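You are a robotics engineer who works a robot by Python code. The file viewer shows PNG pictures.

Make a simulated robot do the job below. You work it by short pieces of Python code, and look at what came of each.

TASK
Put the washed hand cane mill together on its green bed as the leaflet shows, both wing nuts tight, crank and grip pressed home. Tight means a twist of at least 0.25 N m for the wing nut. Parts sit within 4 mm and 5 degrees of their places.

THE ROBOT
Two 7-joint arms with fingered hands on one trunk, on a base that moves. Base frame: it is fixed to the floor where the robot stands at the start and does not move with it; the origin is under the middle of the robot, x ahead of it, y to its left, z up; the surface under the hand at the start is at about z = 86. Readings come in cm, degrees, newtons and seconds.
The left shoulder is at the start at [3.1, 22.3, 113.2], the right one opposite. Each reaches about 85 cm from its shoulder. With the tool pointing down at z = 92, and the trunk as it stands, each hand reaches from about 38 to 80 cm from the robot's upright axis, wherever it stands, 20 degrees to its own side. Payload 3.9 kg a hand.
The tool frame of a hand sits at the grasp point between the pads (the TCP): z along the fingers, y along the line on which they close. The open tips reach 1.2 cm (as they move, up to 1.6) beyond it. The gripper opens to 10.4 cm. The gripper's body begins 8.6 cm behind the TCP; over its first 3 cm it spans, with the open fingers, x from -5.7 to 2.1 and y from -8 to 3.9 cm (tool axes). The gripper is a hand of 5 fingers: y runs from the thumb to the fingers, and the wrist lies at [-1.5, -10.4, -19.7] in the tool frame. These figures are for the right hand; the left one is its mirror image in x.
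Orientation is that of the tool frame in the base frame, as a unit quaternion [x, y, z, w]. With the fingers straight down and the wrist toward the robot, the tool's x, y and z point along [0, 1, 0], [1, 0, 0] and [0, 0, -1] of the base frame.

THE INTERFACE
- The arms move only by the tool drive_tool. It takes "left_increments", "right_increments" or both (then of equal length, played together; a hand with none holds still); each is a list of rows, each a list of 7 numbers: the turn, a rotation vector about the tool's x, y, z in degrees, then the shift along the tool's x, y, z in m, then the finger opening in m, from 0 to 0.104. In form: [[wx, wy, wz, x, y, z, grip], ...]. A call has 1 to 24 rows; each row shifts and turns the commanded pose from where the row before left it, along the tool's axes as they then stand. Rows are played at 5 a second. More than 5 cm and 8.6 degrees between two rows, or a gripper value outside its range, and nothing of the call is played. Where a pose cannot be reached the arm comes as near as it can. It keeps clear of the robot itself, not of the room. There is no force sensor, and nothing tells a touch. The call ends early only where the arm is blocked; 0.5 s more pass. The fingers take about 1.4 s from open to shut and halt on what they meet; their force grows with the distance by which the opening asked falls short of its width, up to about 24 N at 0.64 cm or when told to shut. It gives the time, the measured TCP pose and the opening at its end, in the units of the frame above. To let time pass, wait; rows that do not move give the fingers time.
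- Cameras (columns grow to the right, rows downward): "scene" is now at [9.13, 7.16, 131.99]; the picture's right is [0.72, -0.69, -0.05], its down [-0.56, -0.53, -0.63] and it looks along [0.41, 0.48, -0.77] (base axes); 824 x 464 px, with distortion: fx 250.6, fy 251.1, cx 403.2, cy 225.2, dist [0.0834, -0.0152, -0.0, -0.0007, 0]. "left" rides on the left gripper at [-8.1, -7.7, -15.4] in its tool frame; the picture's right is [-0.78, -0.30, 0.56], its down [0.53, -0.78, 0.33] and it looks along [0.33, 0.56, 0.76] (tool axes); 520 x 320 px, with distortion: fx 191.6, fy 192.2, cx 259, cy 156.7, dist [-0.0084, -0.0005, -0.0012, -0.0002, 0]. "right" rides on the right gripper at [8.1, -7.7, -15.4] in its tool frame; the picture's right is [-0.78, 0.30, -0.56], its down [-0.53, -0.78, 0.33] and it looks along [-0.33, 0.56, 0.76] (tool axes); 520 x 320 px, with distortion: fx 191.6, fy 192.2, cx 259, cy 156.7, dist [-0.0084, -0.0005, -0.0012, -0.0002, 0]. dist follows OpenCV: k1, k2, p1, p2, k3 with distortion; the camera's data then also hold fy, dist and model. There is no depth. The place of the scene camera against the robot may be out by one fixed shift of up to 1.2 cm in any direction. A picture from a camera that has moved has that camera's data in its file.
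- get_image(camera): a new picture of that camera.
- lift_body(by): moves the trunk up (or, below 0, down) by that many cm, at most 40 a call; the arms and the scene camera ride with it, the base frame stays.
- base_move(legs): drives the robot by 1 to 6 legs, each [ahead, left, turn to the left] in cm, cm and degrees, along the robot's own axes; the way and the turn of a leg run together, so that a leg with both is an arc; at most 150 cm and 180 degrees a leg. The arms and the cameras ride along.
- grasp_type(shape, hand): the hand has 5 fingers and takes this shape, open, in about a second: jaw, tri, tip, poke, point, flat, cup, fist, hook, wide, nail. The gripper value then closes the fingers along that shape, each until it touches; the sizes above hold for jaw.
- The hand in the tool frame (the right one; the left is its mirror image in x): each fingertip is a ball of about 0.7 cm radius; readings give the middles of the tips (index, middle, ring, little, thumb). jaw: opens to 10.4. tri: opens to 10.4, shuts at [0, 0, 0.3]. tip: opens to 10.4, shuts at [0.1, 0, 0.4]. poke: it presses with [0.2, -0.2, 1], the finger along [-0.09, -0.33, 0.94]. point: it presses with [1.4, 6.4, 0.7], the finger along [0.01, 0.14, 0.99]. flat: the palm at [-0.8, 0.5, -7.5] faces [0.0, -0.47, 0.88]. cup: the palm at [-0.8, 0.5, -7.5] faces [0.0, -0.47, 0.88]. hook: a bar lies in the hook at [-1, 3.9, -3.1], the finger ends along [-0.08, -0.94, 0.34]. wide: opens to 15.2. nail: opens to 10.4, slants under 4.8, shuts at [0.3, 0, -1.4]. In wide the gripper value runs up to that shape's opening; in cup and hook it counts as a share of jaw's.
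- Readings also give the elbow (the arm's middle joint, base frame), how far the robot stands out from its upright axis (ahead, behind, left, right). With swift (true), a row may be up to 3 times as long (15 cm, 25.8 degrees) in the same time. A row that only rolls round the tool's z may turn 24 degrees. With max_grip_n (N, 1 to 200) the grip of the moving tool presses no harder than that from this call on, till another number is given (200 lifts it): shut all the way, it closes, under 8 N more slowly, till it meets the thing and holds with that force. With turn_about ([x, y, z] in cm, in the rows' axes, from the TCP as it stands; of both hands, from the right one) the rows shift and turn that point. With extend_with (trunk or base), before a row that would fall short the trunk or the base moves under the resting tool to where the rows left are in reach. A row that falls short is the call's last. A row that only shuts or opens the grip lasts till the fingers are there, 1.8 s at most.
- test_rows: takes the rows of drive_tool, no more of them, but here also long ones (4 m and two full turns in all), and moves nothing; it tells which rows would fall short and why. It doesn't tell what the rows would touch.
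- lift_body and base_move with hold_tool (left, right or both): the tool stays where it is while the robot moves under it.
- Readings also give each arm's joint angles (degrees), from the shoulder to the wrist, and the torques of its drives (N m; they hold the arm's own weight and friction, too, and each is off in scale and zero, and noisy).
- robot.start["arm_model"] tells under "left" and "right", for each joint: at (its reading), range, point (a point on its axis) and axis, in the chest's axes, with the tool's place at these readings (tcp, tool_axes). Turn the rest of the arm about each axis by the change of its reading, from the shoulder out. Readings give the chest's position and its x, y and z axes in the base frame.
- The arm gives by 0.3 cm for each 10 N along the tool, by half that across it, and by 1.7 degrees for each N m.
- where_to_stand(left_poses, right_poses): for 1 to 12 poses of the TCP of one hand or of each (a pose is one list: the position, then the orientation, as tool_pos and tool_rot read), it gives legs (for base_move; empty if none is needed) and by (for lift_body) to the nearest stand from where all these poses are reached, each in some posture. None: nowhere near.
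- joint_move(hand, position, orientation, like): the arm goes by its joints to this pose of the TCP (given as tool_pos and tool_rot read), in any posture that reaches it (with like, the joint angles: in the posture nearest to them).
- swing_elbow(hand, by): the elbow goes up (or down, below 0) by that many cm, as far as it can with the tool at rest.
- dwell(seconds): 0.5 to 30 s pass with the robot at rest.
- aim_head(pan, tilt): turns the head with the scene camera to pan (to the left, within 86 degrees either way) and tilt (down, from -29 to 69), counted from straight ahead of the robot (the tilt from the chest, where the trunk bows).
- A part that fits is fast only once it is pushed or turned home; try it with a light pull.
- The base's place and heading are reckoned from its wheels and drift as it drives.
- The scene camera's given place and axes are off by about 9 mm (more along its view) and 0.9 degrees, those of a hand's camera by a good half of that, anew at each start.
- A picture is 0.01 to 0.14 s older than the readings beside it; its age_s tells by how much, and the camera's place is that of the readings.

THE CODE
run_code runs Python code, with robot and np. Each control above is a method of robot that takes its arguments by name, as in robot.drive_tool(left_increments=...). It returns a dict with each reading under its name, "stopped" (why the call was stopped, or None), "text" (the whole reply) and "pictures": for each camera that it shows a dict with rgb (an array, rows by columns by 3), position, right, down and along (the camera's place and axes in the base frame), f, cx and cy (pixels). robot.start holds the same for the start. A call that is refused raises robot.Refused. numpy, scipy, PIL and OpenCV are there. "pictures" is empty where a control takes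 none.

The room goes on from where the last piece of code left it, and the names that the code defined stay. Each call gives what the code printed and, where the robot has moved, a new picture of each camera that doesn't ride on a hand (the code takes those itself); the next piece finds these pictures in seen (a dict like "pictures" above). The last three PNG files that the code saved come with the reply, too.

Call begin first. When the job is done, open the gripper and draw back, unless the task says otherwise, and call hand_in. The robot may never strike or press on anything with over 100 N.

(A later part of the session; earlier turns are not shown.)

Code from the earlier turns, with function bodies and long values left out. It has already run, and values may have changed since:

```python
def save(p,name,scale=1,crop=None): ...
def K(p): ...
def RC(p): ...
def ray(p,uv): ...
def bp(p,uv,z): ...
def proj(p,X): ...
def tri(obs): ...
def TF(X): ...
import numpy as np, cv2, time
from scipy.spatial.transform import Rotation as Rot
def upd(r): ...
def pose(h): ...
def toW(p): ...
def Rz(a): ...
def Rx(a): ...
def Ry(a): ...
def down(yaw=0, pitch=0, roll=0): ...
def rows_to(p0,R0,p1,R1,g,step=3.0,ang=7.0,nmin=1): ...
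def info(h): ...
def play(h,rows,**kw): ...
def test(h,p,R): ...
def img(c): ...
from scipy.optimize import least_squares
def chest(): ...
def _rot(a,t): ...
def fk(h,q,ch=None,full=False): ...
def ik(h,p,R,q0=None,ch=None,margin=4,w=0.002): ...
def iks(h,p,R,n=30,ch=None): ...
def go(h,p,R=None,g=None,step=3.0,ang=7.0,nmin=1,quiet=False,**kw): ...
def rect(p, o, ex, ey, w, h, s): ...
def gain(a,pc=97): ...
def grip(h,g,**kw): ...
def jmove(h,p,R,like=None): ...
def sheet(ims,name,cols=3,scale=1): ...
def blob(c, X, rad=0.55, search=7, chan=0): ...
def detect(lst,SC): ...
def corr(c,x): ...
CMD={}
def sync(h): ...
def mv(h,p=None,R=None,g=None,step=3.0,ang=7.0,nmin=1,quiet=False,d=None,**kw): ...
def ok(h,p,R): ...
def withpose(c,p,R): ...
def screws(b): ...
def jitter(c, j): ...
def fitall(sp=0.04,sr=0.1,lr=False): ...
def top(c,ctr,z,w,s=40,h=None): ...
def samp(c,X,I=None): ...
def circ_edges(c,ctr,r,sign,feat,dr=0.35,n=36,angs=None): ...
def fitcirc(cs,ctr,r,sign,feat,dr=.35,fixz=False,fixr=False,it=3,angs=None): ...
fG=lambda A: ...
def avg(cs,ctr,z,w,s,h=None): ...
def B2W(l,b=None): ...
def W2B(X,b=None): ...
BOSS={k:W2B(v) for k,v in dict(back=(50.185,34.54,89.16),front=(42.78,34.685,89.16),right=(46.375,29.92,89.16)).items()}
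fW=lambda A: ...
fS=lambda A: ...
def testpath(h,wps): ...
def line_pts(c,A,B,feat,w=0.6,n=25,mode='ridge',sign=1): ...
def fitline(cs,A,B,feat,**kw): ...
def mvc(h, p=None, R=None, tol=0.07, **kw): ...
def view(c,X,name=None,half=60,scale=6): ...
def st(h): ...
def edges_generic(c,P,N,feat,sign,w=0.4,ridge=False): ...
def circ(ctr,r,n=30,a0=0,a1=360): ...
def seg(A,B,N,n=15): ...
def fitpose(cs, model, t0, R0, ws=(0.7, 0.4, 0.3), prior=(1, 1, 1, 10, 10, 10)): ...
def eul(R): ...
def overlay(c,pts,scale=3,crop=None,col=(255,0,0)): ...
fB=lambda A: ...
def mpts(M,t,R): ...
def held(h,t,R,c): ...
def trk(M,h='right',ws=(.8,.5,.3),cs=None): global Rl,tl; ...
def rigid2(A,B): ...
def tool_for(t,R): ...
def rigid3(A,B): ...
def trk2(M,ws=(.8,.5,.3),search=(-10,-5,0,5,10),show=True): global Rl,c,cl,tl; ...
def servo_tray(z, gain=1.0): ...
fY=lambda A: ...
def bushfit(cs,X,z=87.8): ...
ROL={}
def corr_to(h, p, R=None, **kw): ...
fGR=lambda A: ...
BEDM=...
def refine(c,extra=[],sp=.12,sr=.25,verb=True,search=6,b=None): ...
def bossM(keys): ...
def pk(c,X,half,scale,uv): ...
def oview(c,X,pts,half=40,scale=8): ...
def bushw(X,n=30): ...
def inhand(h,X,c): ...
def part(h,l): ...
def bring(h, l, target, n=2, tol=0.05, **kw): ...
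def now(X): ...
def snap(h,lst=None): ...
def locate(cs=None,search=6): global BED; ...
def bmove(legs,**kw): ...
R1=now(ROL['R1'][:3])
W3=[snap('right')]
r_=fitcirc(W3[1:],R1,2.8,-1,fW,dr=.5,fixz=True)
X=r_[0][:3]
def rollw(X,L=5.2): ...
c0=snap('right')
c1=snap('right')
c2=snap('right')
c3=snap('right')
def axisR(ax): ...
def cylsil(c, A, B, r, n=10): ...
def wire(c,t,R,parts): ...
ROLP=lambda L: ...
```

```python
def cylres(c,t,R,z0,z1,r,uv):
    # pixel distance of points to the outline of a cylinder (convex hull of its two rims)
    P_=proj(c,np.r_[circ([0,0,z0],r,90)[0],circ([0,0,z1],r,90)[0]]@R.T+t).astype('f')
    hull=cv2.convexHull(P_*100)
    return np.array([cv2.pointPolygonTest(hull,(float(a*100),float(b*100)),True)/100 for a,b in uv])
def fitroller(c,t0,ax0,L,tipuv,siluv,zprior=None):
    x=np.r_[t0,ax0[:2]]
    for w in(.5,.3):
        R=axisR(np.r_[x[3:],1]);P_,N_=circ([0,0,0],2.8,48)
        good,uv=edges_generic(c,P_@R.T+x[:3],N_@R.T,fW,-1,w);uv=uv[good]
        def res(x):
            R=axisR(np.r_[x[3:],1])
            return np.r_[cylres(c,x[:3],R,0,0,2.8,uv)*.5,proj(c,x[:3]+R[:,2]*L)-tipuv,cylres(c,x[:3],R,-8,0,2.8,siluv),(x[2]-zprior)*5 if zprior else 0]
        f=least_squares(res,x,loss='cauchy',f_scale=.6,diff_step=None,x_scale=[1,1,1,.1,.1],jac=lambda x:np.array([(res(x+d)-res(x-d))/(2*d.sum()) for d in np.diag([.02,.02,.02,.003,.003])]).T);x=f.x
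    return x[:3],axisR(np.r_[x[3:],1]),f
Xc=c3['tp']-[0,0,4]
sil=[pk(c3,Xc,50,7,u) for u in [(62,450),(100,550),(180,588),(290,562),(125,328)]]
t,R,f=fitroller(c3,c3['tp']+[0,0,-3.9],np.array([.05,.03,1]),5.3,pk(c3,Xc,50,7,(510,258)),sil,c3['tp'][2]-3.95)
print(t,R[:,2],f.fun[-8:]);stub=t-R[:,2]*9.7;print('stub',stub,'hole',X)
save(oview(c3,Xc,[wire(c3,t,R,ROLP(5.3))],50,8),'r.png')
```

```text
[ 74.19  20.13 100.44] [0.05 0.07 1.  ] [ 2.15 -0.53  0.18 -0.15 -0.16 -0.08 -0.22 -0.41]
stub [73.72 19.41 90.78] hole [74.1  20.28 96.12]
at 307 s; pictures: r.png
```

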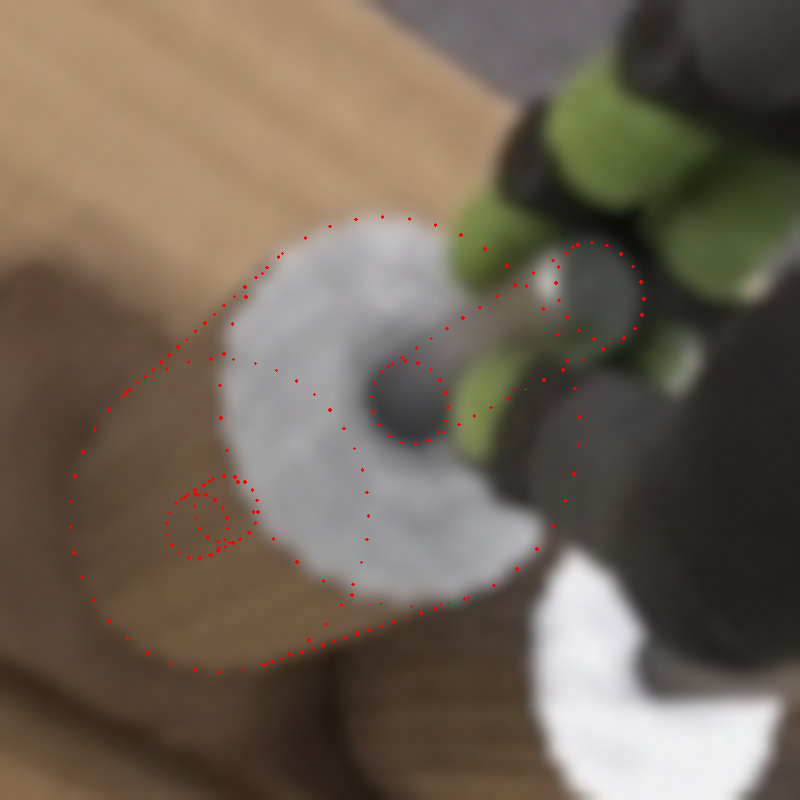

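```python
tl,Rl=held('right',t,R,c3)
Rn=R.T@c3['tR']   # hand attitude that makes the roller plumb
pn=np.r_[X[:2],98.6]-Rn@tl
mv('right',pn+(CMD['right'][0]-c3['tp']),R.T@CMD['right'][1],step=.7,ang=2)
c4=snap('right');cl=snap('left');S=img('scene');st('right')
t=c4['tp']+c4['tR']@tl;R=c4['tR']@Rl
sheet([oview(c4,c4['tp']-[0,0,4],[wire(c4,t,R,ROLP(5.3))],50,6),oview(cl,t-[0,0,8],[wire(cl,t,R,ROLP(5.3)),circ(np.r_[X[:2],88],.7)[0]],30,10),view(S,t-[0,0,8],half=25,scale=12)],'r.png',3)
```

```text
right p=[ 73.83  20.11 102.57] yaw,pitch,roll=[0.  2.7 4.1] g=0.0 q=[76.9, 21.7, -75.6, 68.2, 47.8, -63.9, 51.7] elbow=[ 39.  -3. 120.] err [ 0.03 -0.   -0.28] [-0.2  0.   0.1]
right p=[ 73.83  20.11 102.57] yaw,pitch,roll=[0.  2.7 4.1] g=0.0 q=[76.9, 21.7, -75.6, 68.2, 47.8, -63.9, 51.7] elbow=[ 39.  -3. 120.] tips [[1.15, 1.12, 0.57], [-0.84, -0.26, -0.01], [-2.51, -0.4, -6.52], [-3.68, -0.64, -7.06], [0.09, -0.73, 0.22]] tq [17.99, -0.06, 7.16, 2.04, -1.07, 0.86, 0.17]
at 308 s; pictures: scene, r.png
```

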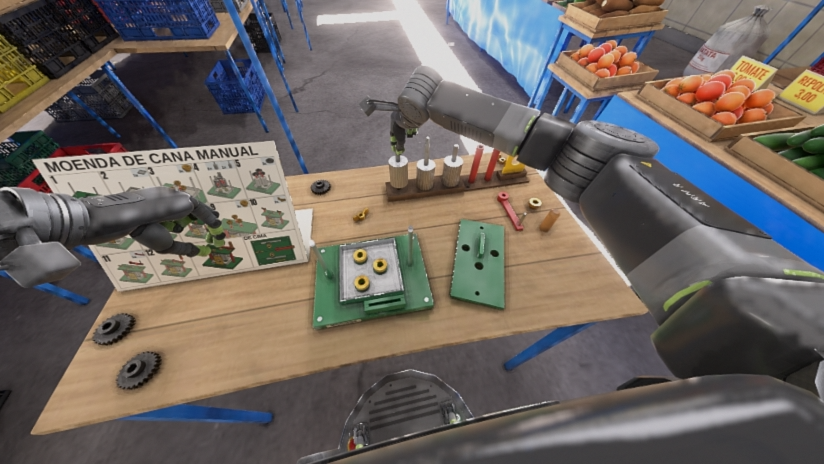

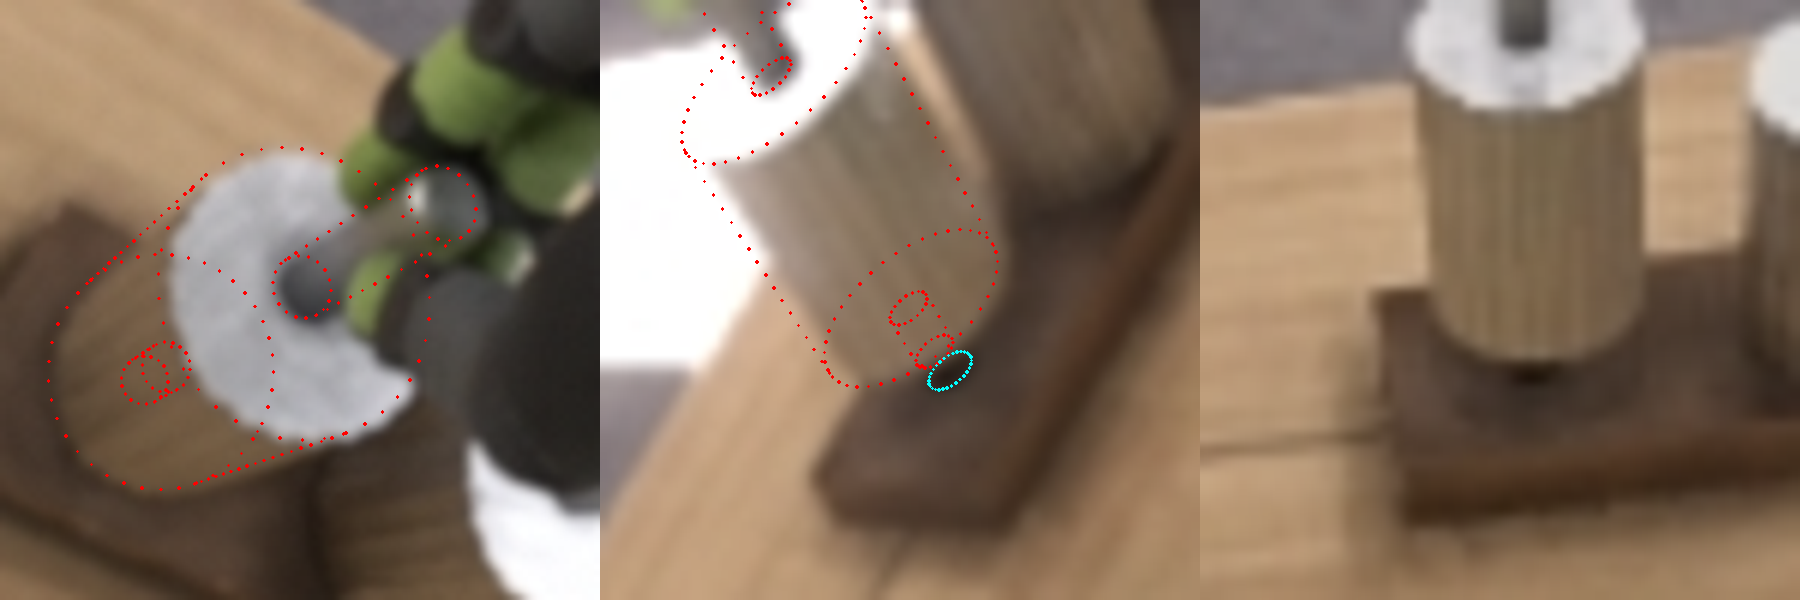

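```python
Xc=c4['tp']-[0,0,4]
sil=[pk(c4,Xc,50,6,u) for u in [(55,360),(88,460),(160,492),(260,467),(110,270)]]
t,R,f=fitroller(c4,t,R[:,2],5.3,pk(c4,Xc,50,6,(452,203)),sil,t[2]);stub=t-R[:,2]*9.7;print(t,R[:,2],stub,f.fun[-8:])
mv('right',d=np.r_[(X-stub)[:2],-.5],step=.3)
mv('right',d=[0,0,-1.2],step=.3);st('right')
c5=snap('right');cl=snap('left')
sheet([oview(c5,c5['tp']-[0,0,4],[wire(c5,np.r_[X[:2],96.9],np.eye(3),ROLP(5.3))],50,6),oview(cl,t-[0,0,8],[wire(cl,np.r_[X[:2],96.9],np.eye(3),ROLP(5.3))],30,10)],'r.png',2)
```

```text
[74.21 20.14 98.5 ] [ 0.01 -0.    1.  ] [74.14 20.16 88.8 ] [ 0.34  0.29 -0.08 -0.01  0.18  0.04 -0.3  -0.28]
right p=[ 73.63  20.2  102.17] yaw,pitch,roll=[0.  2.8 4. ] g=0.0 q=[76.5, 21.6, -75.7, 68.1, 47.4, -63.7, 51.9] elbow=[ 39.  -3. 120.] err [-0.13 -0.02 -0.18] [-0.3 -0.   0.1]
right p=[ 73.75  20.38 101.7 ] yaw,pitch,roll=[0.  3.3 4.3] g=0.0 q=[75.9, 21.2, -75.6, 67.4, 46.9, -62.6, 51.8] elbow=[ 39.  -3. 120.] err [-0.01  0.16  0.55] [ 0.1 -0.5  0.1]
right p=[ 73.75  20.38 101.7 ] yaw,pitch,roll=[0.  3.3 4.3] g=0.0 q=[75.9, 21.2, -75.6, 67.4, 46.9, -62.6, 51.8] elbow=[ 39.  -3. 120.] tips [[1.15, 1.12, 0.57], [-0.88, -0.26, -0.12], [-2.51, -0.4, -6.52], [-3.68, -0.64, -7.06], [0.09, -0.73, 0.22]] tq [10.77, 1.28, 3.28, 0.12, -0.39, -0.14, -0.24]
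at 310 s; pictures: scene, r.png
```

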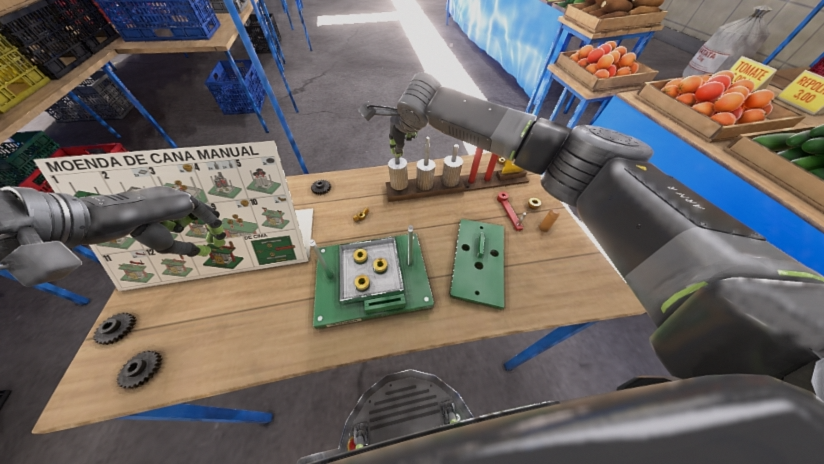

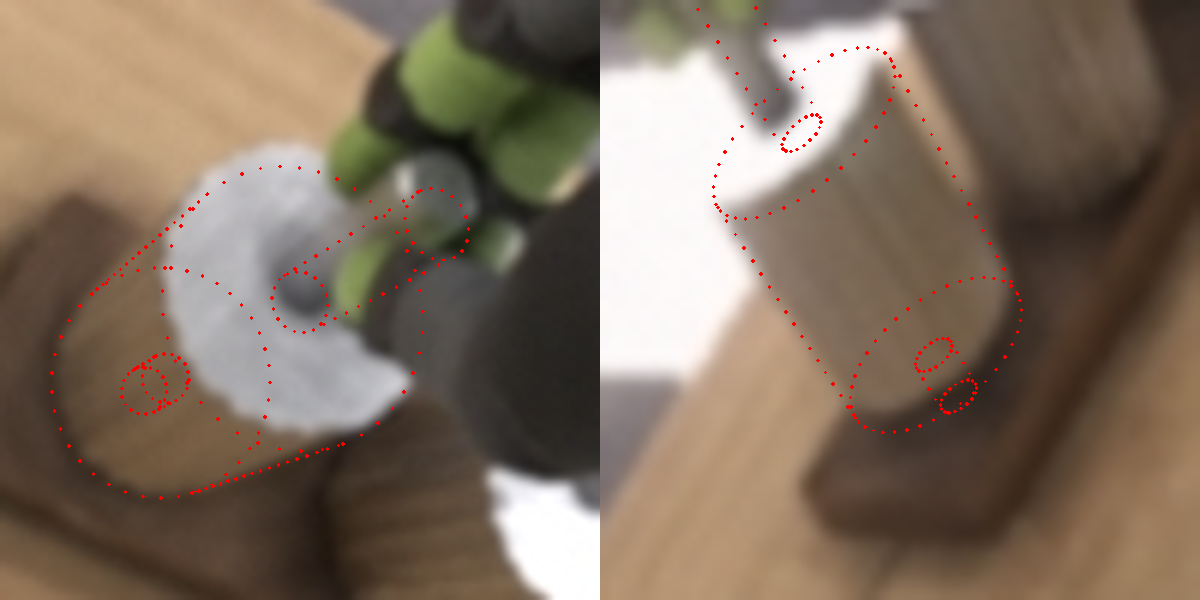

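```python
mv('right',d=[0,0,.7],step=.35)
c5=snap('right');cl=snap('left');st('right')
t=c5['tp']+c5['tR']@tl
Xc=c5['tp']-[0,0,4]
def roller_edges(c,t,R,w=.35):
    # silhouette of the body's lower part against a darker ground
    P_,N_=circ([0,0,-8],2.8,40);Pw=P_@R.T+t;Nw=N_@R.T;v=c['position']-Pw
    m=(Nw*v).sum(1)>0.5
    g,uv=edges_generic(c,Pw[m],Nw[m],lambda A:A[...,1]+A[...,0],-1,w);return uv[g]
e=roller_edges(c5,t,np.eye(3),.6)
a=oview(c5,Xc,[bp(c5,e,90)],50,9);b=oview(c0,c0['tp']-[0,0,4],[wire(c0,X[:3],np.eye(3),ROLP(5.3)),bp(c0,roller_edges(c0,X[:3],np.eye(3)),90)],50,9)
sheet([a,b],'r.png',2)
```

```text
right p=[ 73.73  20.27 101.86] yaw,pitch,roll=[-0.1  2.9  4.1] g=0.0 q=[76.1, 21.2, -75.4, 67.4, 47.1, -63.2, 51.6] elbow=[ 39.  -3. 120.] err [-0.03  0.05  0.01] [-0.2 -0.1 -0. ]
right p=[ 73.73  20.27 101.86] yaw,pitch,roll=[-0.1  2.9  4.1] g=0.0 q=[76.1, 21.2, -75.4, 67.4, 47.1, -63.2, 51.6] elbow=[ 39.  -3. 120.] tips [[1.15, 1.12, 0.57], [-0.88, -0.26, -0.12], [-2.51, -0.4, -6.52], [-3.68, -0.64, -7.06], [0.09, -0.73, 0.22]] tq [14.67, 0.64, 5.03, 1.83, -0.45, 0.21, -0.12]
at 310 s; pictures: scene, r.png
```

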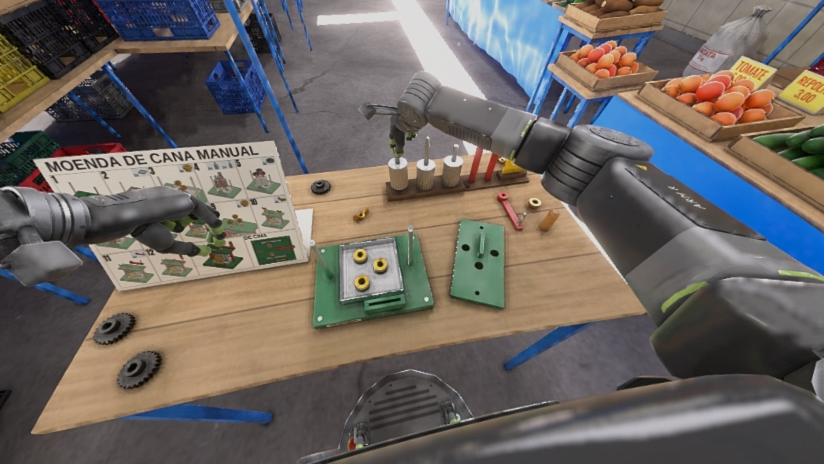

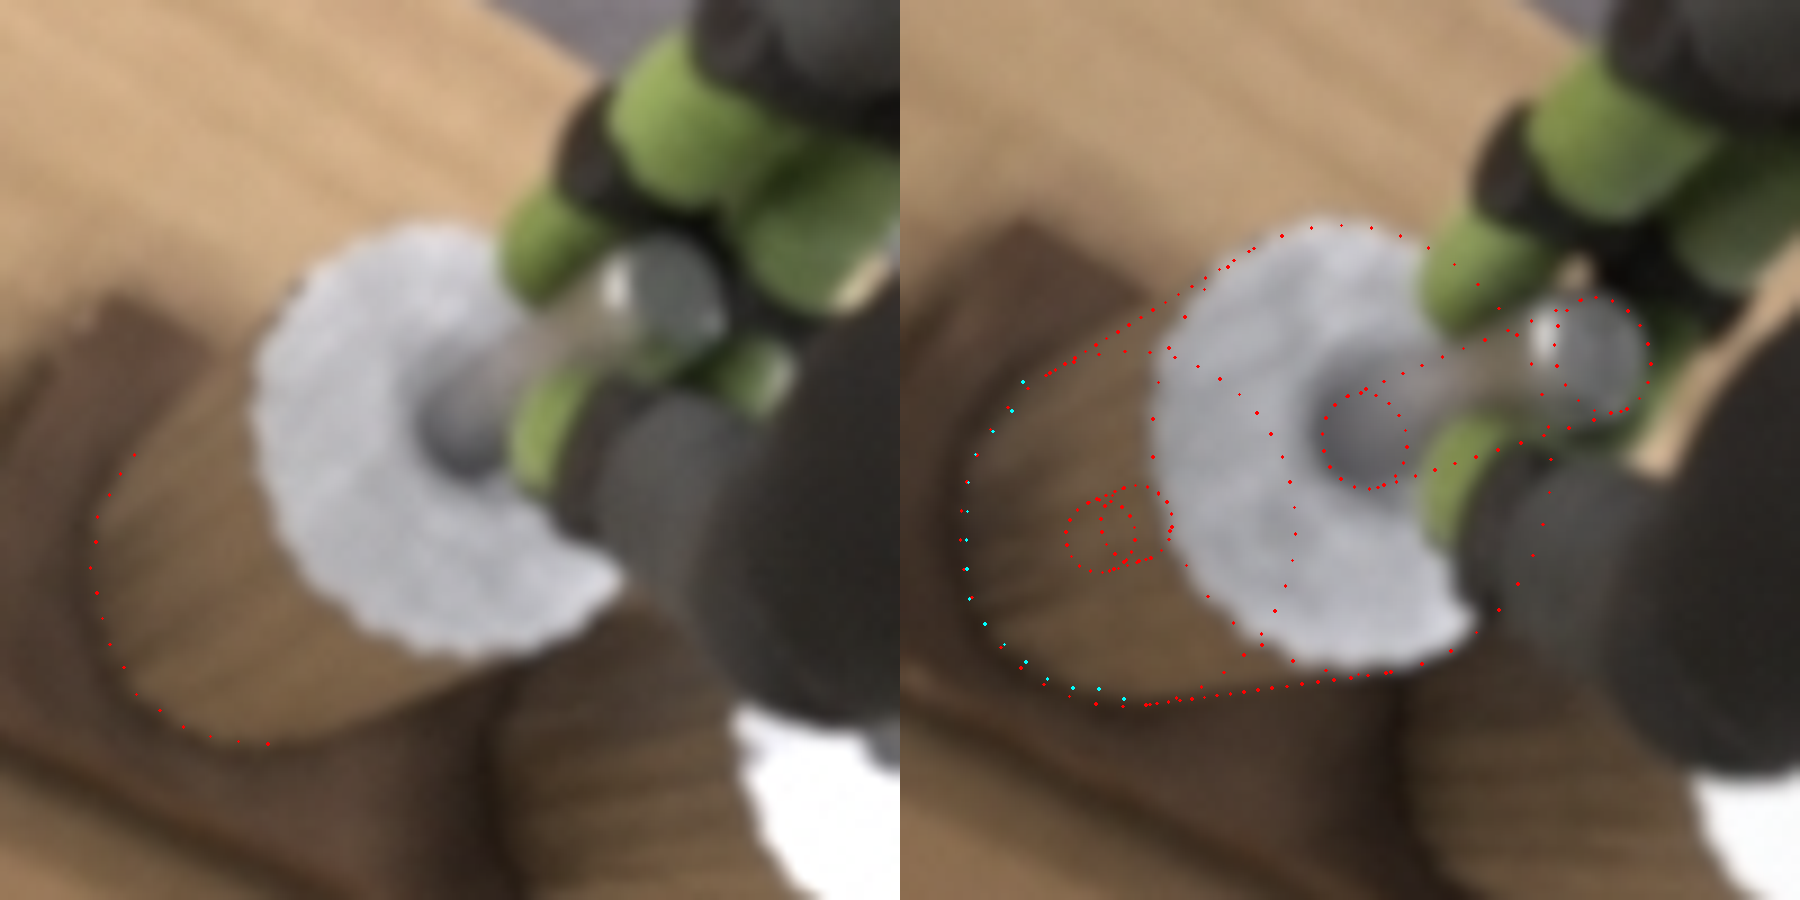

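```python
def botfit(c,e,z):
    Q=bp(c,e,z);f=least_squares(lambda x:np.linalg.norm(Q[:,:2]-x,axis=1)-2.75,Q[:,:2].mean(0)+[1,-1]);return f.x
X0=c0['tp']-[0,0,4]
k0=bp(c0,pk(c0,X0,50,9,(1022-900,218)),88);k5=bp(c5,pk(c5,Xc,50,9,(120,293)),88);print(k0,k5)
b0=botfit(c0,roller_edges(c0,X[:3],np.eye(3)),88.1);b5=botfit(c5,e,89.7);print(b0,b5)
t,R,f=fitroller(c5,t,np.array([0,0,1.]),5.3,pk(c5,Xc,50,9,(668,297)),e,97.72);print(t,R[:,2],t-R[:,2]*9.6)
t0,R0,f=fitroller(c0,X[:3],np.array([0,0,1.]),5.3,pk(c0,X0,50,9,(1592-900,352)),roller_edges(c0,X[:3],np.eye(3)),96.1);print(t0,R0[:,2],t0-R0[:,2]*8)
print(fitline([c0],(72,24.25,88),(76.5,24.35,88),lambda A:A[...,0],mode='edge',sign=1),fitline([c5],(72,24.25,88),(76.5,24.35,88),lambda A:A[...,0],mode='edge',sign=1))
sheet([gain(top(k,(74,21),88,10,60)) for k in (c0,c5,c3)],'r.png',3)
```

```text
[77.65 24.26 88.  ] [77.68 24.08 88.  ]
[74.16 20.33] [74.05 20.12]
[74.17 20.29 97.73] [0.01 0.03 1.  ] [74.07 20.03 88.13]
[74.13 20.32 96.08] [-0.01  0.01  1.  ] [74.21 20.27 88.08]
Traceback (most recent call last):
  File "code70", line 9, in <module>
    print(fitline([c0],(72,24.25,88),(76.5,24.35,88),lambda A:A[...,0],mode='edge',sign=1),fitline([c5],(72,24.25,88),(76.5,24.35,88),lambda A:A[...,0],mode='edge',sign=1))
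          ~~~~~~~^^^^^^^^^^^^^^^^^^^^^^^^^^^^^^^^^^^^^^^^^^^^^^^^^^^^^^^^^^^^^^^^^^^^^^^^^
  File "code27", line 21, in fitline
    f=least_squares(res,[0,0,A[2]],loss='cauchy',f_scale=.06);A=A+nn*f.x[0];B=B+nn*f.x[1];A[2]=B[2]=f.x[2]
  File "code27", line 20, in res
    return np.concatenate(o)
           ~~~~~~~~~~~~~~^^^
ValueError: need at least one array to concatenate
at 310 s; pictures: none, as the robot has not moved
```

```python
def zerr(h): return pose(h)[0][2]-CMD[h][0][2]
mv('right',d=[0,0,.5],step=.5,quiet=True)
mv('right',d=[.14,.18,0],nmin=2)
mv('right',d=[0,0,-.85],step=.3);st('right')
```

```text
right p=[ 73.7   20.42 102.23] yaw,pitch,roll=[0.  2.8 4. ] g=0.0 q=[76.4, 21.0, -75.2, 67.3, 47.2, -63.7, 51.5] elbow=[ 39.  -2. 120.] err [-0.2   0.02 -0.12] [-0.3 -0.   0.1]
right p=[ 73.8   20.47 101.23] yaw,pitch,roll=[0.  2.8 4. ] g=0.0 q=[75.6, 20.8, -75.4, 67.0, 46.6, -62.9, 51.7] elbow=[ 39.  -2. 119.] err [-0.11  0.07 -0.27] [-0.3 -0.   0.1]
right p=[ 73.8   20.47 101.23] yaw,pitch,roll=[0.  2.8 4. ] g=0.0 q=[75.6, 20.8, -75.4, 67.0, 46.6, -62.9, 51.7] elbow=[ 39.  -2. 119.] tips [[1.11, 1.1, 0.53], [-0.91, -0.26, -0.1], [-2.51, -0.4, -6.52], [-3.68, -0.64, -7.06], [0.11, -0.79, 0.23]] tq [17.95, 0.17, 6.78, 3.09, -1.07, 0.8, 0.11]
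at 313 s; pictures: scene
```

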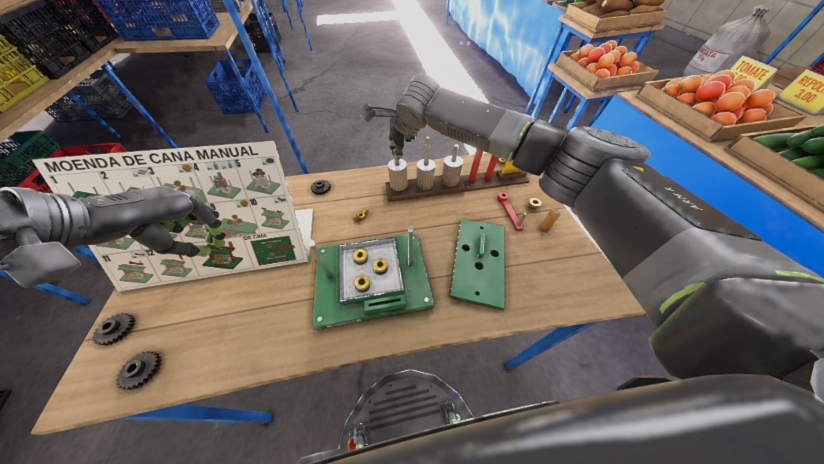

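```python
mv('right',d=[0,0,-1.25],step=.4)
grip('right',7.4)
mv('right',[74.1,20.28,100],down(0))
c=snap('right');r_=fitcirc([c],[74.1,20.28,96.1],2.8,-1,fW,dr=.5,fixz=True);print(r_);X=r_[0][:3]
bring('right',np.zeros(3),np.r_[X[:2],95.0],step=1.2)
c=snap('right');st('right');save(oview(c,X,[wire(c,X,np.eye(3),ROLP(5.3))],70,5),'r.png')
```

```text
right p=[ 73.87  20.46 100.27] yaw,pitch,roll=[0.  2.7 4.1] g=0.0 q=[74.5, 20.6, -75.5, 66.4, 45.8, -61.8, 51.9] elbow=[ 39.  -2. 119.] err [-0.04  0.05  0.02] [-0.2  0.   0.1]
right p=[73.95 20.34 99.98] yaw,pitch,roll=[-0.2 -0.  -0.2] g=7.52 q=[76.1, 17.3, -76.6, 61.3, 47.2, -65.1, 48.3] elbow=[ 40.  -0. 120.] err [-0.15  0.06 -0.02] [-0.2  0.  -0.2]
(array([74.1 , 20.4 , 96.1 ,  2.79]), np.float64(0.027522468404548084))
at [74.19 20.33 94.97] off [ 0.1  -0.06 -0.03]
right p=[74.19 20.33 94.97] yaw,pitch,roll=[-0.2  0.  -0.3] g=7.52 q=[72.1, 15.4, -78.3, 56.9, 44.7, -59.4, 49.1] elbow=[ 40.   1. 117.] tips [[0.95, 4.37, 0.38], [-0.94, 4.37, 0.41], [-2.49, -0.73, -5.43], [-3.68, -0.76, -6.2], [0.02, -4.52, 0.27]] tq [15.66, 0.24, 4.58, 2.36, -0.53, 0.28, -0.01]
at 319 s; pictures: scene, r.png
```

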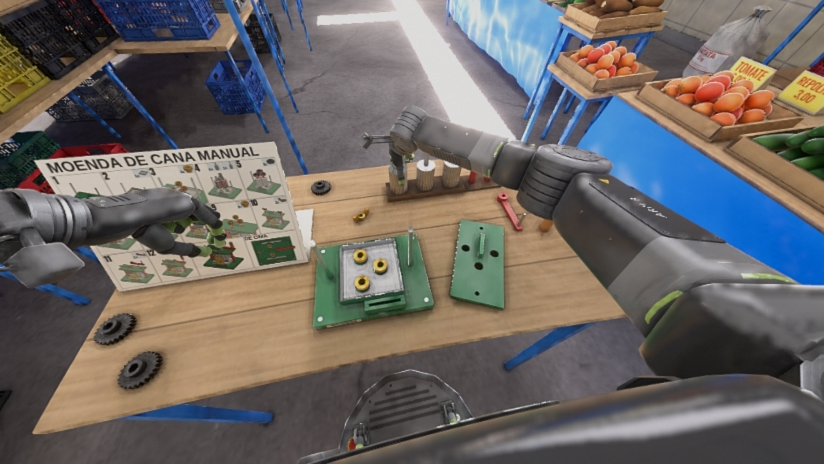

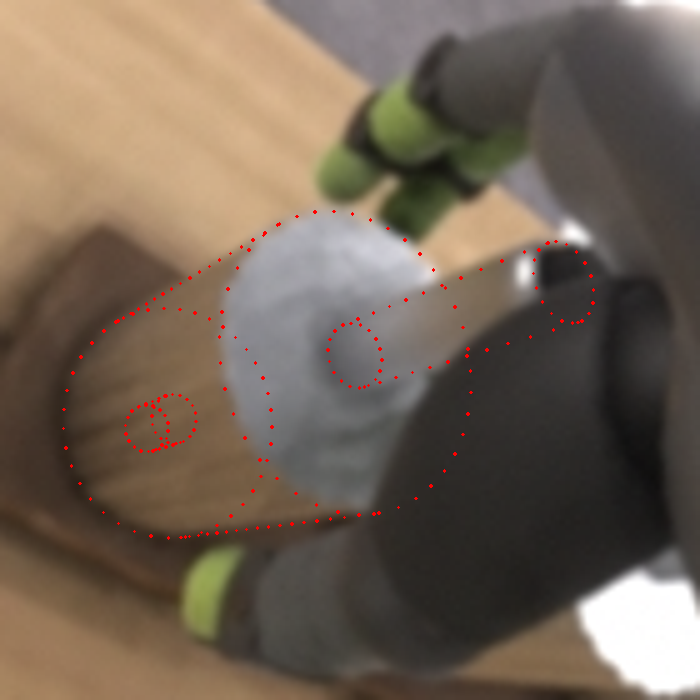

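```python
grip('right',5.9);grip('right',4.8); st('right'); c0=snap('right')
tl,Rl=held('right',X[:3],np.eye(3),c0)
mv('right',d=[0,0,1],step=.4); st('right')
mv('right',d=[0,0,4],step=.8); upd(robot.dwell(seconds=1)); c2=snap('right');st('right')
def cur(c): return c['tp']+c['tR']@tl,c['tR']@Rl
sheet([oview(k,k['tp']-[0,0,1],[wire(k,*cur(k),ROLP(5.3))],60,6) for k in (c0,c2)],'r.png',2)
```

```text
right p=[74.17 20.29 94.94] yaw,pitch,roll=[-0.2 -0.  -0.2] g=4.86 q=[72.1, 15.5, -78.3, 56.8, 44.7, -59.4, 49.1] elbow=[ 39.   1. 117.] tips [[0.86, 3.22, 0.37], [-0.89, 3.1, 0.45], [-2.5, -0.78, -5.98], [-3.65, -0.73, -6.63], [-0.01, -3.26, 0.25]] tq [16.01, -0.24, 4.92, 1.6, -0.8, 0.45, 0.1]
right p=[74.1  20.44 95.96] yaw,pitch,roll=[-0.2 -0.  -0.2] g=4.95 q=[72.8, 15.9, -77.9, 57.9, 45.0, -60.6, 49.0] elbow=[ 40.   0. 118.] err [-0.13  0.07 -0.18] [-0.2  0.  -0.2]
right p=[74.1  20.44 95.96] yaw,pitch,roll=[-0.2 -0.  -0.2] g=4.95 q=[72.8, 15.9, -77.9, 57.9, 45.0, -60.6, 49.0] elbow=[ 40.   0. 118.] tips [[0.86, 3.22, 0.37], [-0.89, 3.1, 0.45], [-2.51, -0.51, -6.46], [-3.66, -0.66, -6.88], [-0.01, -3.35, 0.29]] tq [17.96, -0.92, 5.82, 2.71, -0.75, 0.61, 0.1]
right p=[ 74.1   20.38 100.08] yaw,pitch,roll=[-0.2  0.1 -0.1] g=4.67 q=[76.6, 17.0, -77.7, 60.6, 47.8, -64.4, 48.6] elbow=[ 40.  -0. 120.] err [-0.13  0.01 -0.06] [-0.1 -0.1 -0.2]
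right p=[ 74.1   20.37 100.06] yaw,pitch,roll=[-0.2  0.  -0.3] g=4.67 q=[76.6, 17.0, -77.7, 60.6, 47.8, -64.4, 48.6] elbow=[ 40.   0. 120.] tips [[0.74, 3.08, 0.46], [-0.89, 3.1, 0.45], [-2.47, -0.77, -5.58], [-3.58, -0.78, -6.22], [0.08, -3.26, 0.32]] tq [15.08, -0.22, 4.81, 1.86, -0.55, 0.31, 0.02]
at 325 s; pictures: scene, r.png
```

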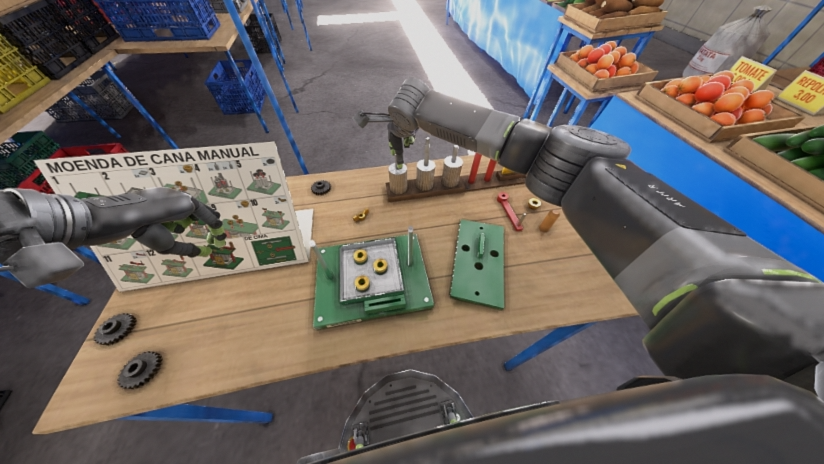

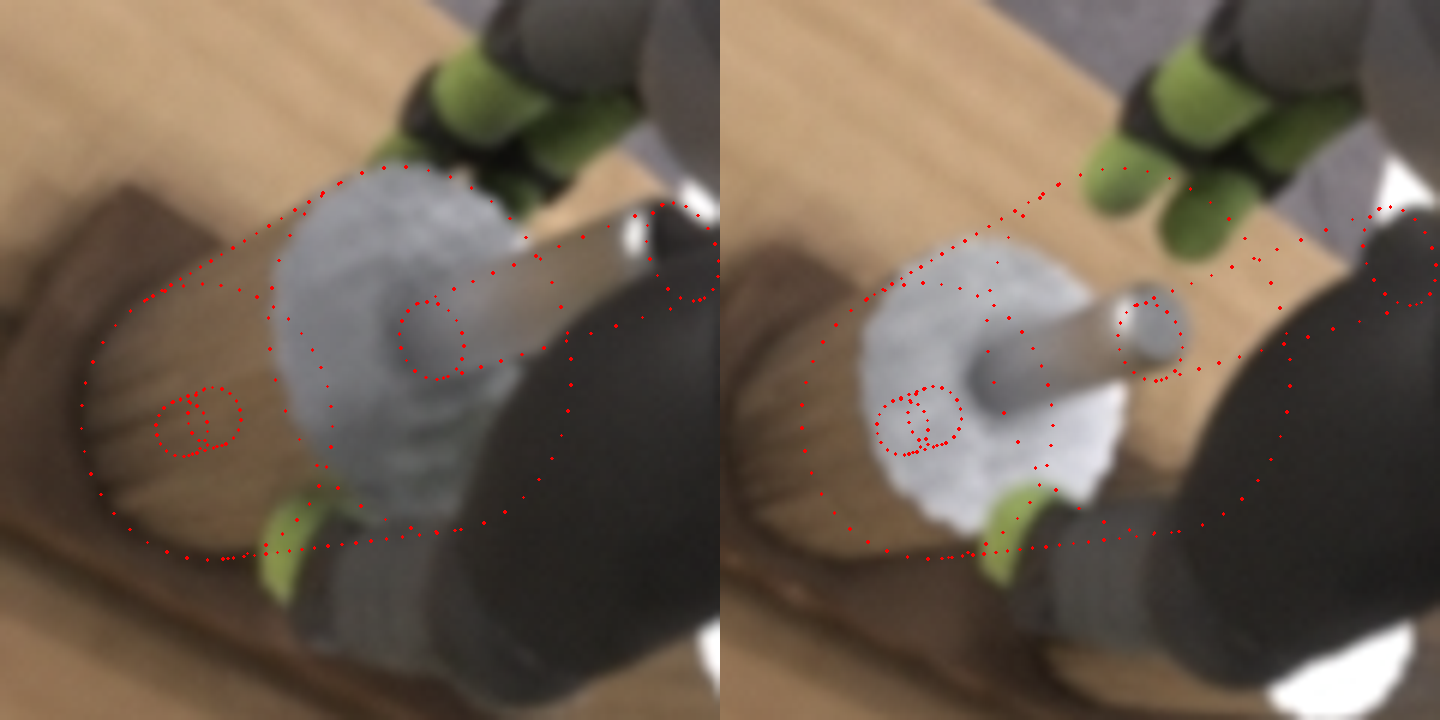

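```python
grip('right',7.4)
c=snap('right');r_=fitcirc([c],[74.1,20.35,96.1],2.8,-1,fW,dr=.5,fixz=True);print(r_);X=r_[0][:3]
bring('right',np.zeros(3),np.r_[X[:2],94.8],step=1.2)
grip('right',5.9);grip('right',0); st('right'); c0=snap('right')
tl,Rl=held('right',X[:3],np.eye(3),c0)
mv('right',d=[0,0,1],step=.4); st('right')
upd(robot.dwell(seconds=3)); c2=snap('right');st('right')
sheet([oview(k,k['tp']-[0,0,1],[wire(k,*cur(k),ROLP(5.3))],60,6) for k in (c0,c2)],'r.png',2)
```

```text
(array([74.27, 20.49, 96.1 ,  2.79]), np.float64(0.024640776659405228))
at [74.15 20.48 94.81] off [-0.12 -0.02  0.01]
right p=[74.16 20.4  94.74] yaw,pitch,roll=[-0.2  0.  -0.3] g=4.86 q=[72.0, 15.3, -78.3, 56.6, 44.6, -59.2, 49.1] elbow=[ 39.   1. 118.] tips [[0.89, 3.05, 0.39], [-0.88, 3.0, 0.4], [-2.45, -0.63, -5.83], [-3.61, -0.74, -6.41], [0.04, -3.23, 0.3]] tq [15.42, -0.21, 4.51, 2.18, -0.67, 0.53, 0.07]
right p=[74.21 20.48 95.51] yaw,pitch,roll=[-0.2 -0.  -0.2] g=4.45 q=[72.6, 15.5, -77.9, 57.4, 44.9, -60.3, 48.9] elbow=[ 39.   1. 118.] err [-0.07 -0.01 -0.45] [-0.2  0.  -0.2]
right p=[74.21 20.48 95.51] yaw,pitch,roll=[-0.2 -0.  -0.2] g=4.45 q=[72.6, 15.5, -77.9, 57.4, 44.9, -60.3, 48.9] elbow=[ 39.   1. 118.] tips [[0.89, 3.05, 0.39], [-0.89, 3.07, 0.36], [-2.49, -0.55, -6.36], [-3.61, -0.63, -6.9], [0.04, -3.23, 0.3]] tq [18.91, -0.68, 6.11, 2.19, -0.89, 0.7, 0.03]
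right p=[74.21 20.5  95.51] yaw,pitch,roll=[-0.2 -0.1 -0.2] g=4.41 q=[72.6, 15.4, -77.9, 57.3, 45.0, -60.3, 48.9] elbow=[ 39.   1. 118.] tips [[0.8, 3.12, 0.41], [-1.07, 2.99, 0.4], [-2.47, -0.41, -6.56], [-3.65, -0.46, -7.07], [0.04, -3.23, 0.3]] tq [18.46, -0.1, 6.12, 2.56, -1.07, 0.76, 0.11]
at 334 s; pictures: scene, r.png
```

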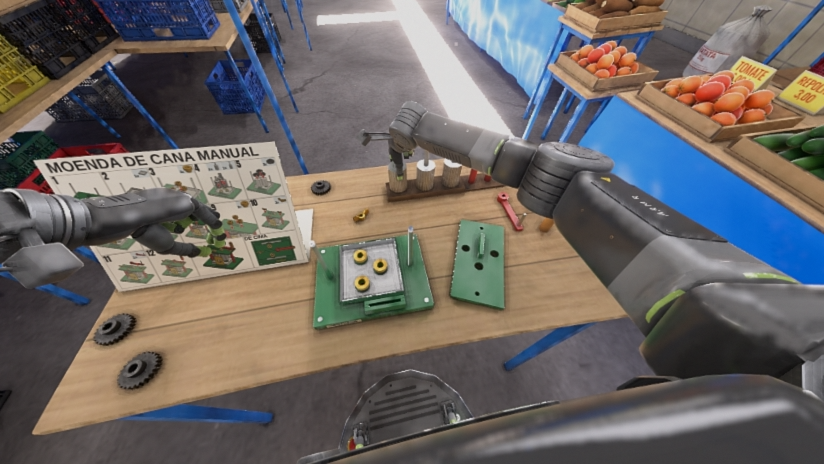

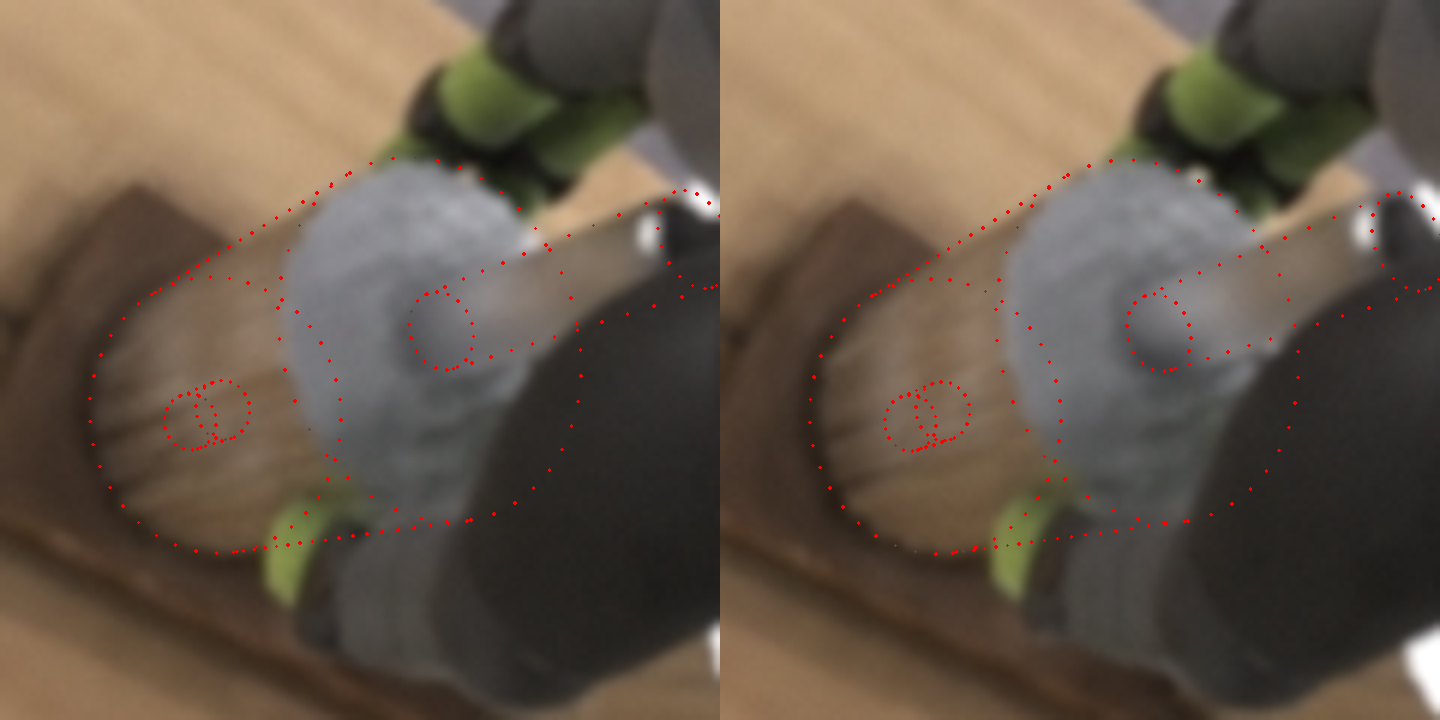

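```python
Pb=B2W(BOSS['back']);Pf=B2W(BOSS['front']);Pr=B2W(BOSS['right'])
mv('right',d=[0,0,5.2],step=.8); c1=snap('right');st('right')
mv('right',[62,33,101],down(5),step=2.5,quiet=True)
mv('right',[Pb[0],Pb[1],100],down(5),step=2); c2=snap('right');cl=snap('left');st('right')
c2=refine(c2,BEDM);cl=refine(cl,BEDM)
t,R=cur(c2)
sheet([oview(c1,c1['tp']-[0,0,1],[wire(c1,*cur(c1),ROLP(5.3))],60,5),oview(c2,c2['tp']-[0,0,1],[wire(c2,t,R,ROLP(5.3))],60,5),oview(cl,t-[0,0,5],[wire(cl,t,R,ROLP(5.3)),circ(np.r_[Pb[:2],90.08],.65)[0]],50,6)],'r.png',3)
```

```text
right p=[ 74.24  20.44 100.85] yaw,pitch,roll=[-0.2 -0.  -0.2] g=4.38 q=[77.0, 16.9, -76.6, 60.8, 47.8, -65.6, 48.0] elbow=[ 40.  -0. 120.] err [-0.04 -0.04 -0.31] [-0.2  0.  -0.2]
right p=[ 74.24  20.44 100.85] yaw,pitch,roll=[-0.2 -0.  -0.2] g=4.38 q=[77.0, 16.9, -76.6, 60.8, 47.8, -65.6, 48.0] elbow=[ 40.  -0. 120.] tips [[0.8, 3.12, 0.41], [-0.89, 2.95, 0.38], [-2.47, -0.41, -6.56], [-3.65, -0.46, -7.07], [0.04, -3.23, 0.3]] tq [18.42, -0.62, 6.57, 2.03, -0.88, 0.74, 0.01]
right p=[50.02 34.52 99.8 ] yaw,pitch,roll=[ 4.8  0.1 -0.2] g=4.37 q=[71.1, 13.4, -84.2, 108.4, 35.6, -94.6, 84.6] elbow=[ 40.   2. 117.] err [-0.04 -0.05 -0.2 ] [-0.2 -0.1 -0.2]
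right p=[50.02 34.52 99.8 ] yaw,pitch,roll=[ 4.8  0.1 -0.2] g=4.37 q=[71.1, 13.4, -84.2, 108.4, 35.6, -94.6, 84.6] elbow=[ 40.   2. 117.] tips [[0.8, 3.12, 0.41], [-0.89, 2.95, 0.38], [-2.47, -0.41, -6.56], [-3.65, -0.46, -7.07], [0.07, -3.25, 0.32]] tq [13.27, -1.8, 7.47, 2.26, -1.44, 0.12, 0.0]
 refine right 2 screws [-0.06  0.09  0.09 -0.01  0.14  0.04] res [0. 0.]
 refine left 3 screws [-0.17 -0.08 -0.    0.02 -0.09  0.01] res [0.3 0.1 0.3]
at 340 s; pictures: scene, r.png
```

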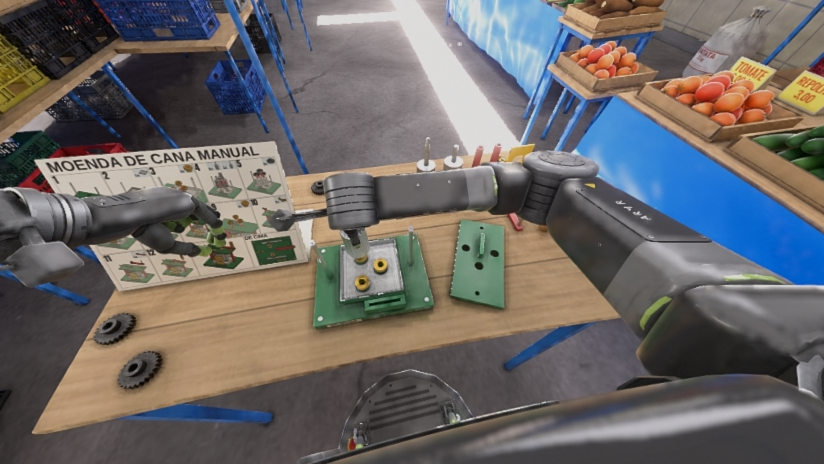

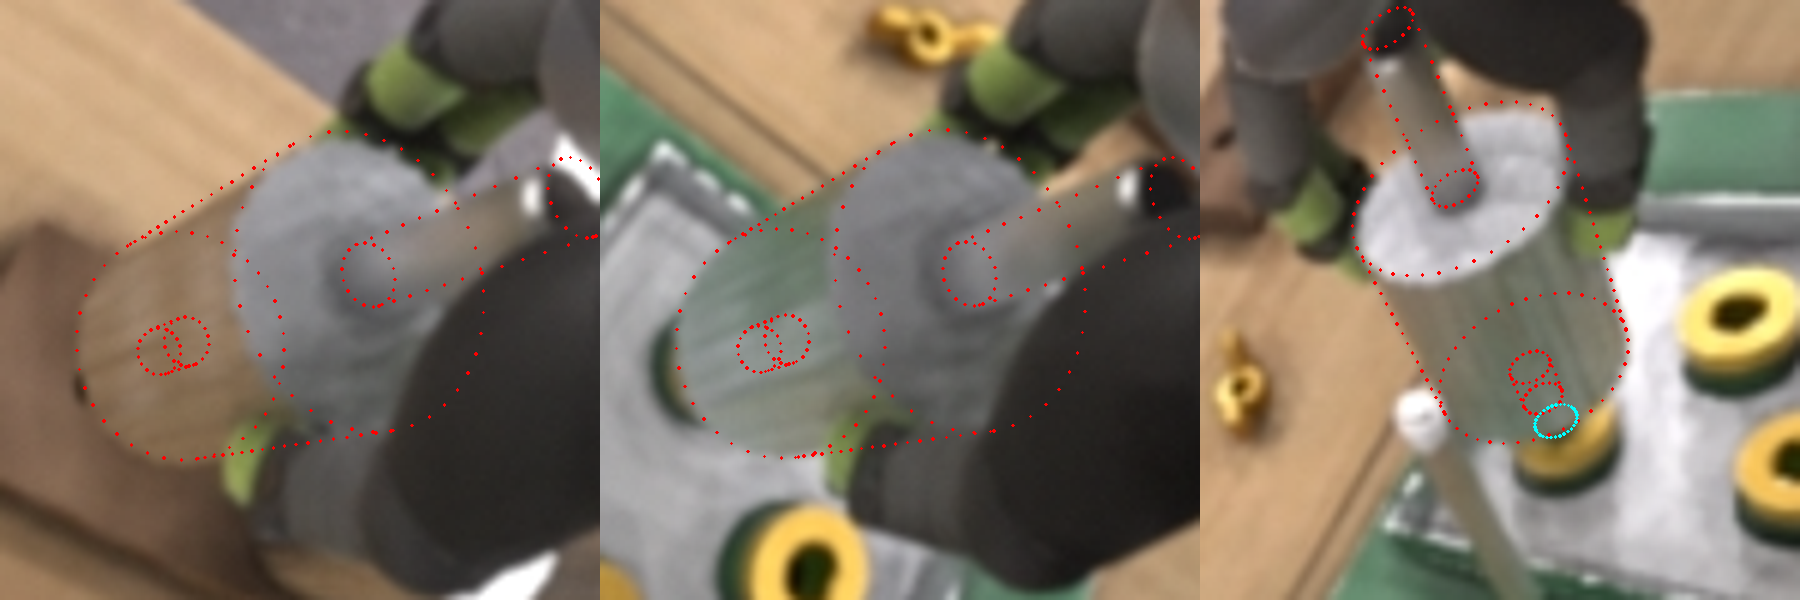

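```python
from scipy.ndimage import gaussian_filter1d as gf
def edges_rgb(c,P,N,w):
    ss=np.linspace(-w,w,33);X=P[:,None,:]+ss[None,:,None]*N[:,None,:]
    uv=proj(c,X.reshape(-1,3)).reshape(len(P),-1,2);H,W=c['rgb'].shape[:2]
    ins=((uv[...,0]>1)&(uv[...,0]<W-2)&(uv[...,1]>1)&(uv[...,1]<H-2)).all(1)
    v=samp(c,X);L=np.linalg.norm(uv[:,-1]-uv[:,0],axis=1)/32
    g=np.linalg.norm(gf(v,1.5,axis=1,order=1),axis=2)/np.maximum(L,.02)[:,None]
    k=np.argmax(g,1);good=ins&(k>1)&(k<31)&(g.max(1)>6)
    return good,uv[np.arange(len(P)),k]
def cylmodel(c,t,R,spec):
    # spec: ('top',z,r) whole rim; ('near',z,r) the rim's half toward the camera; ('sil',z0,z1,r)
    out=[]
    for s_ in spec:
        if s_[0]=='sil':
            for P_,N_ in cylsil(c,t+R[:,2]*s_[1],t+R[:,2]*s_[2],s_[3],max(4,int(abs(s_[2]-s_[1])*2))):
                out.append((P_,N_,np.tile(R[:,2],(len(P_),1))))
        else:
            P_,N_=circ([0,0,s_[1]],s_[2],int(14+10*s_[2]));P_=P_@R.T+t;N_=N_@R.T
            m=np.ones(len(P_),bool) if s_[0]=='top' else (N_*(c['position']-P_)).sum(1)*(1 if s_[0]=='near' else -1)>0
            if m.any(): out.append((P_[m],N_[m],np.cross(N_[m],R[:,2])))
    return [np.concatenate(k) for k in zip(*out)]
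def fitcyl(cs,t0,R0,spec,ws=(.5,.35,.25),prior=(.5,.5,.5,5,5),specs=None,mask=None):
    x=np.zeros(5)
    def T(x): return np.array(t0)+x[:3],Rot.from_rotvec([x[3],x[4],0],degrees=True).as_matrix()@R0
    for w in ws:
        t,R=T(x);E=[]
        for i,c in enumerate(cs):
            P_,N_,T_=cylmodel(c,t,R,specs[i] if specs else spec);good,uv=edges_rgb(c,P_,N_,w)
            if good.sum()<2:continue
            a=proj(c,P_[good]);tg=proj(c,P_[good]+.05*T_[good])-a;tg/=np.linalg.norm(tg,axis=1)[:,None]
            E.append((c,(P_[good]-t)@R,uv[good],np.c_[-tg[:,1],tg[:,0]]))
        def res(x):
            t,R=T(x);return np.r_[np.concatenate([((proj(c,P_@R.T+t)-uv)*n).sum(1) for c,P_,uv,n in E]),.5*x/np.array(prior)]
        f=least_squares(res,x,loss='cauchy',f_scale=.4);x=f.x
    t,R=T(x);return t,R,([len(e[1]) for e in E],np.median(np.abs(f.fun[:-5])).round(2))
RSPEC=[('top',0,2.79),('sil',-7.8,-.2,2.77),('near',-8,2.77),('sil',.5,4.6,.6)]
t,R,e=fitcyl([c2,cl],*cur(c2),RSPEC);stub=t-R[:,2]*9.6;print(t,R[:,2],e,'stub',stub,Pb)
sheet([oview(c2,c2['tp']-[0,0,1],[wire(c2,t,R,ROLP(5.3))],60,6),oview(cl,t-[0,0,4],[wire(cl,t,R,ROLP(5.3)),circ(np.r_[Pb[:2],90.08],.65)[0]],45,8)],'r.png',2)
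```

```text
[ 50.13  34.7  100.92] [-0.    0.02  1.  ] ([91, 105], np.float64(0.46)) stub [50.14 34.56 91.32] [50.06 34.57 89.15]
at 340 s; pictures: r.png
```

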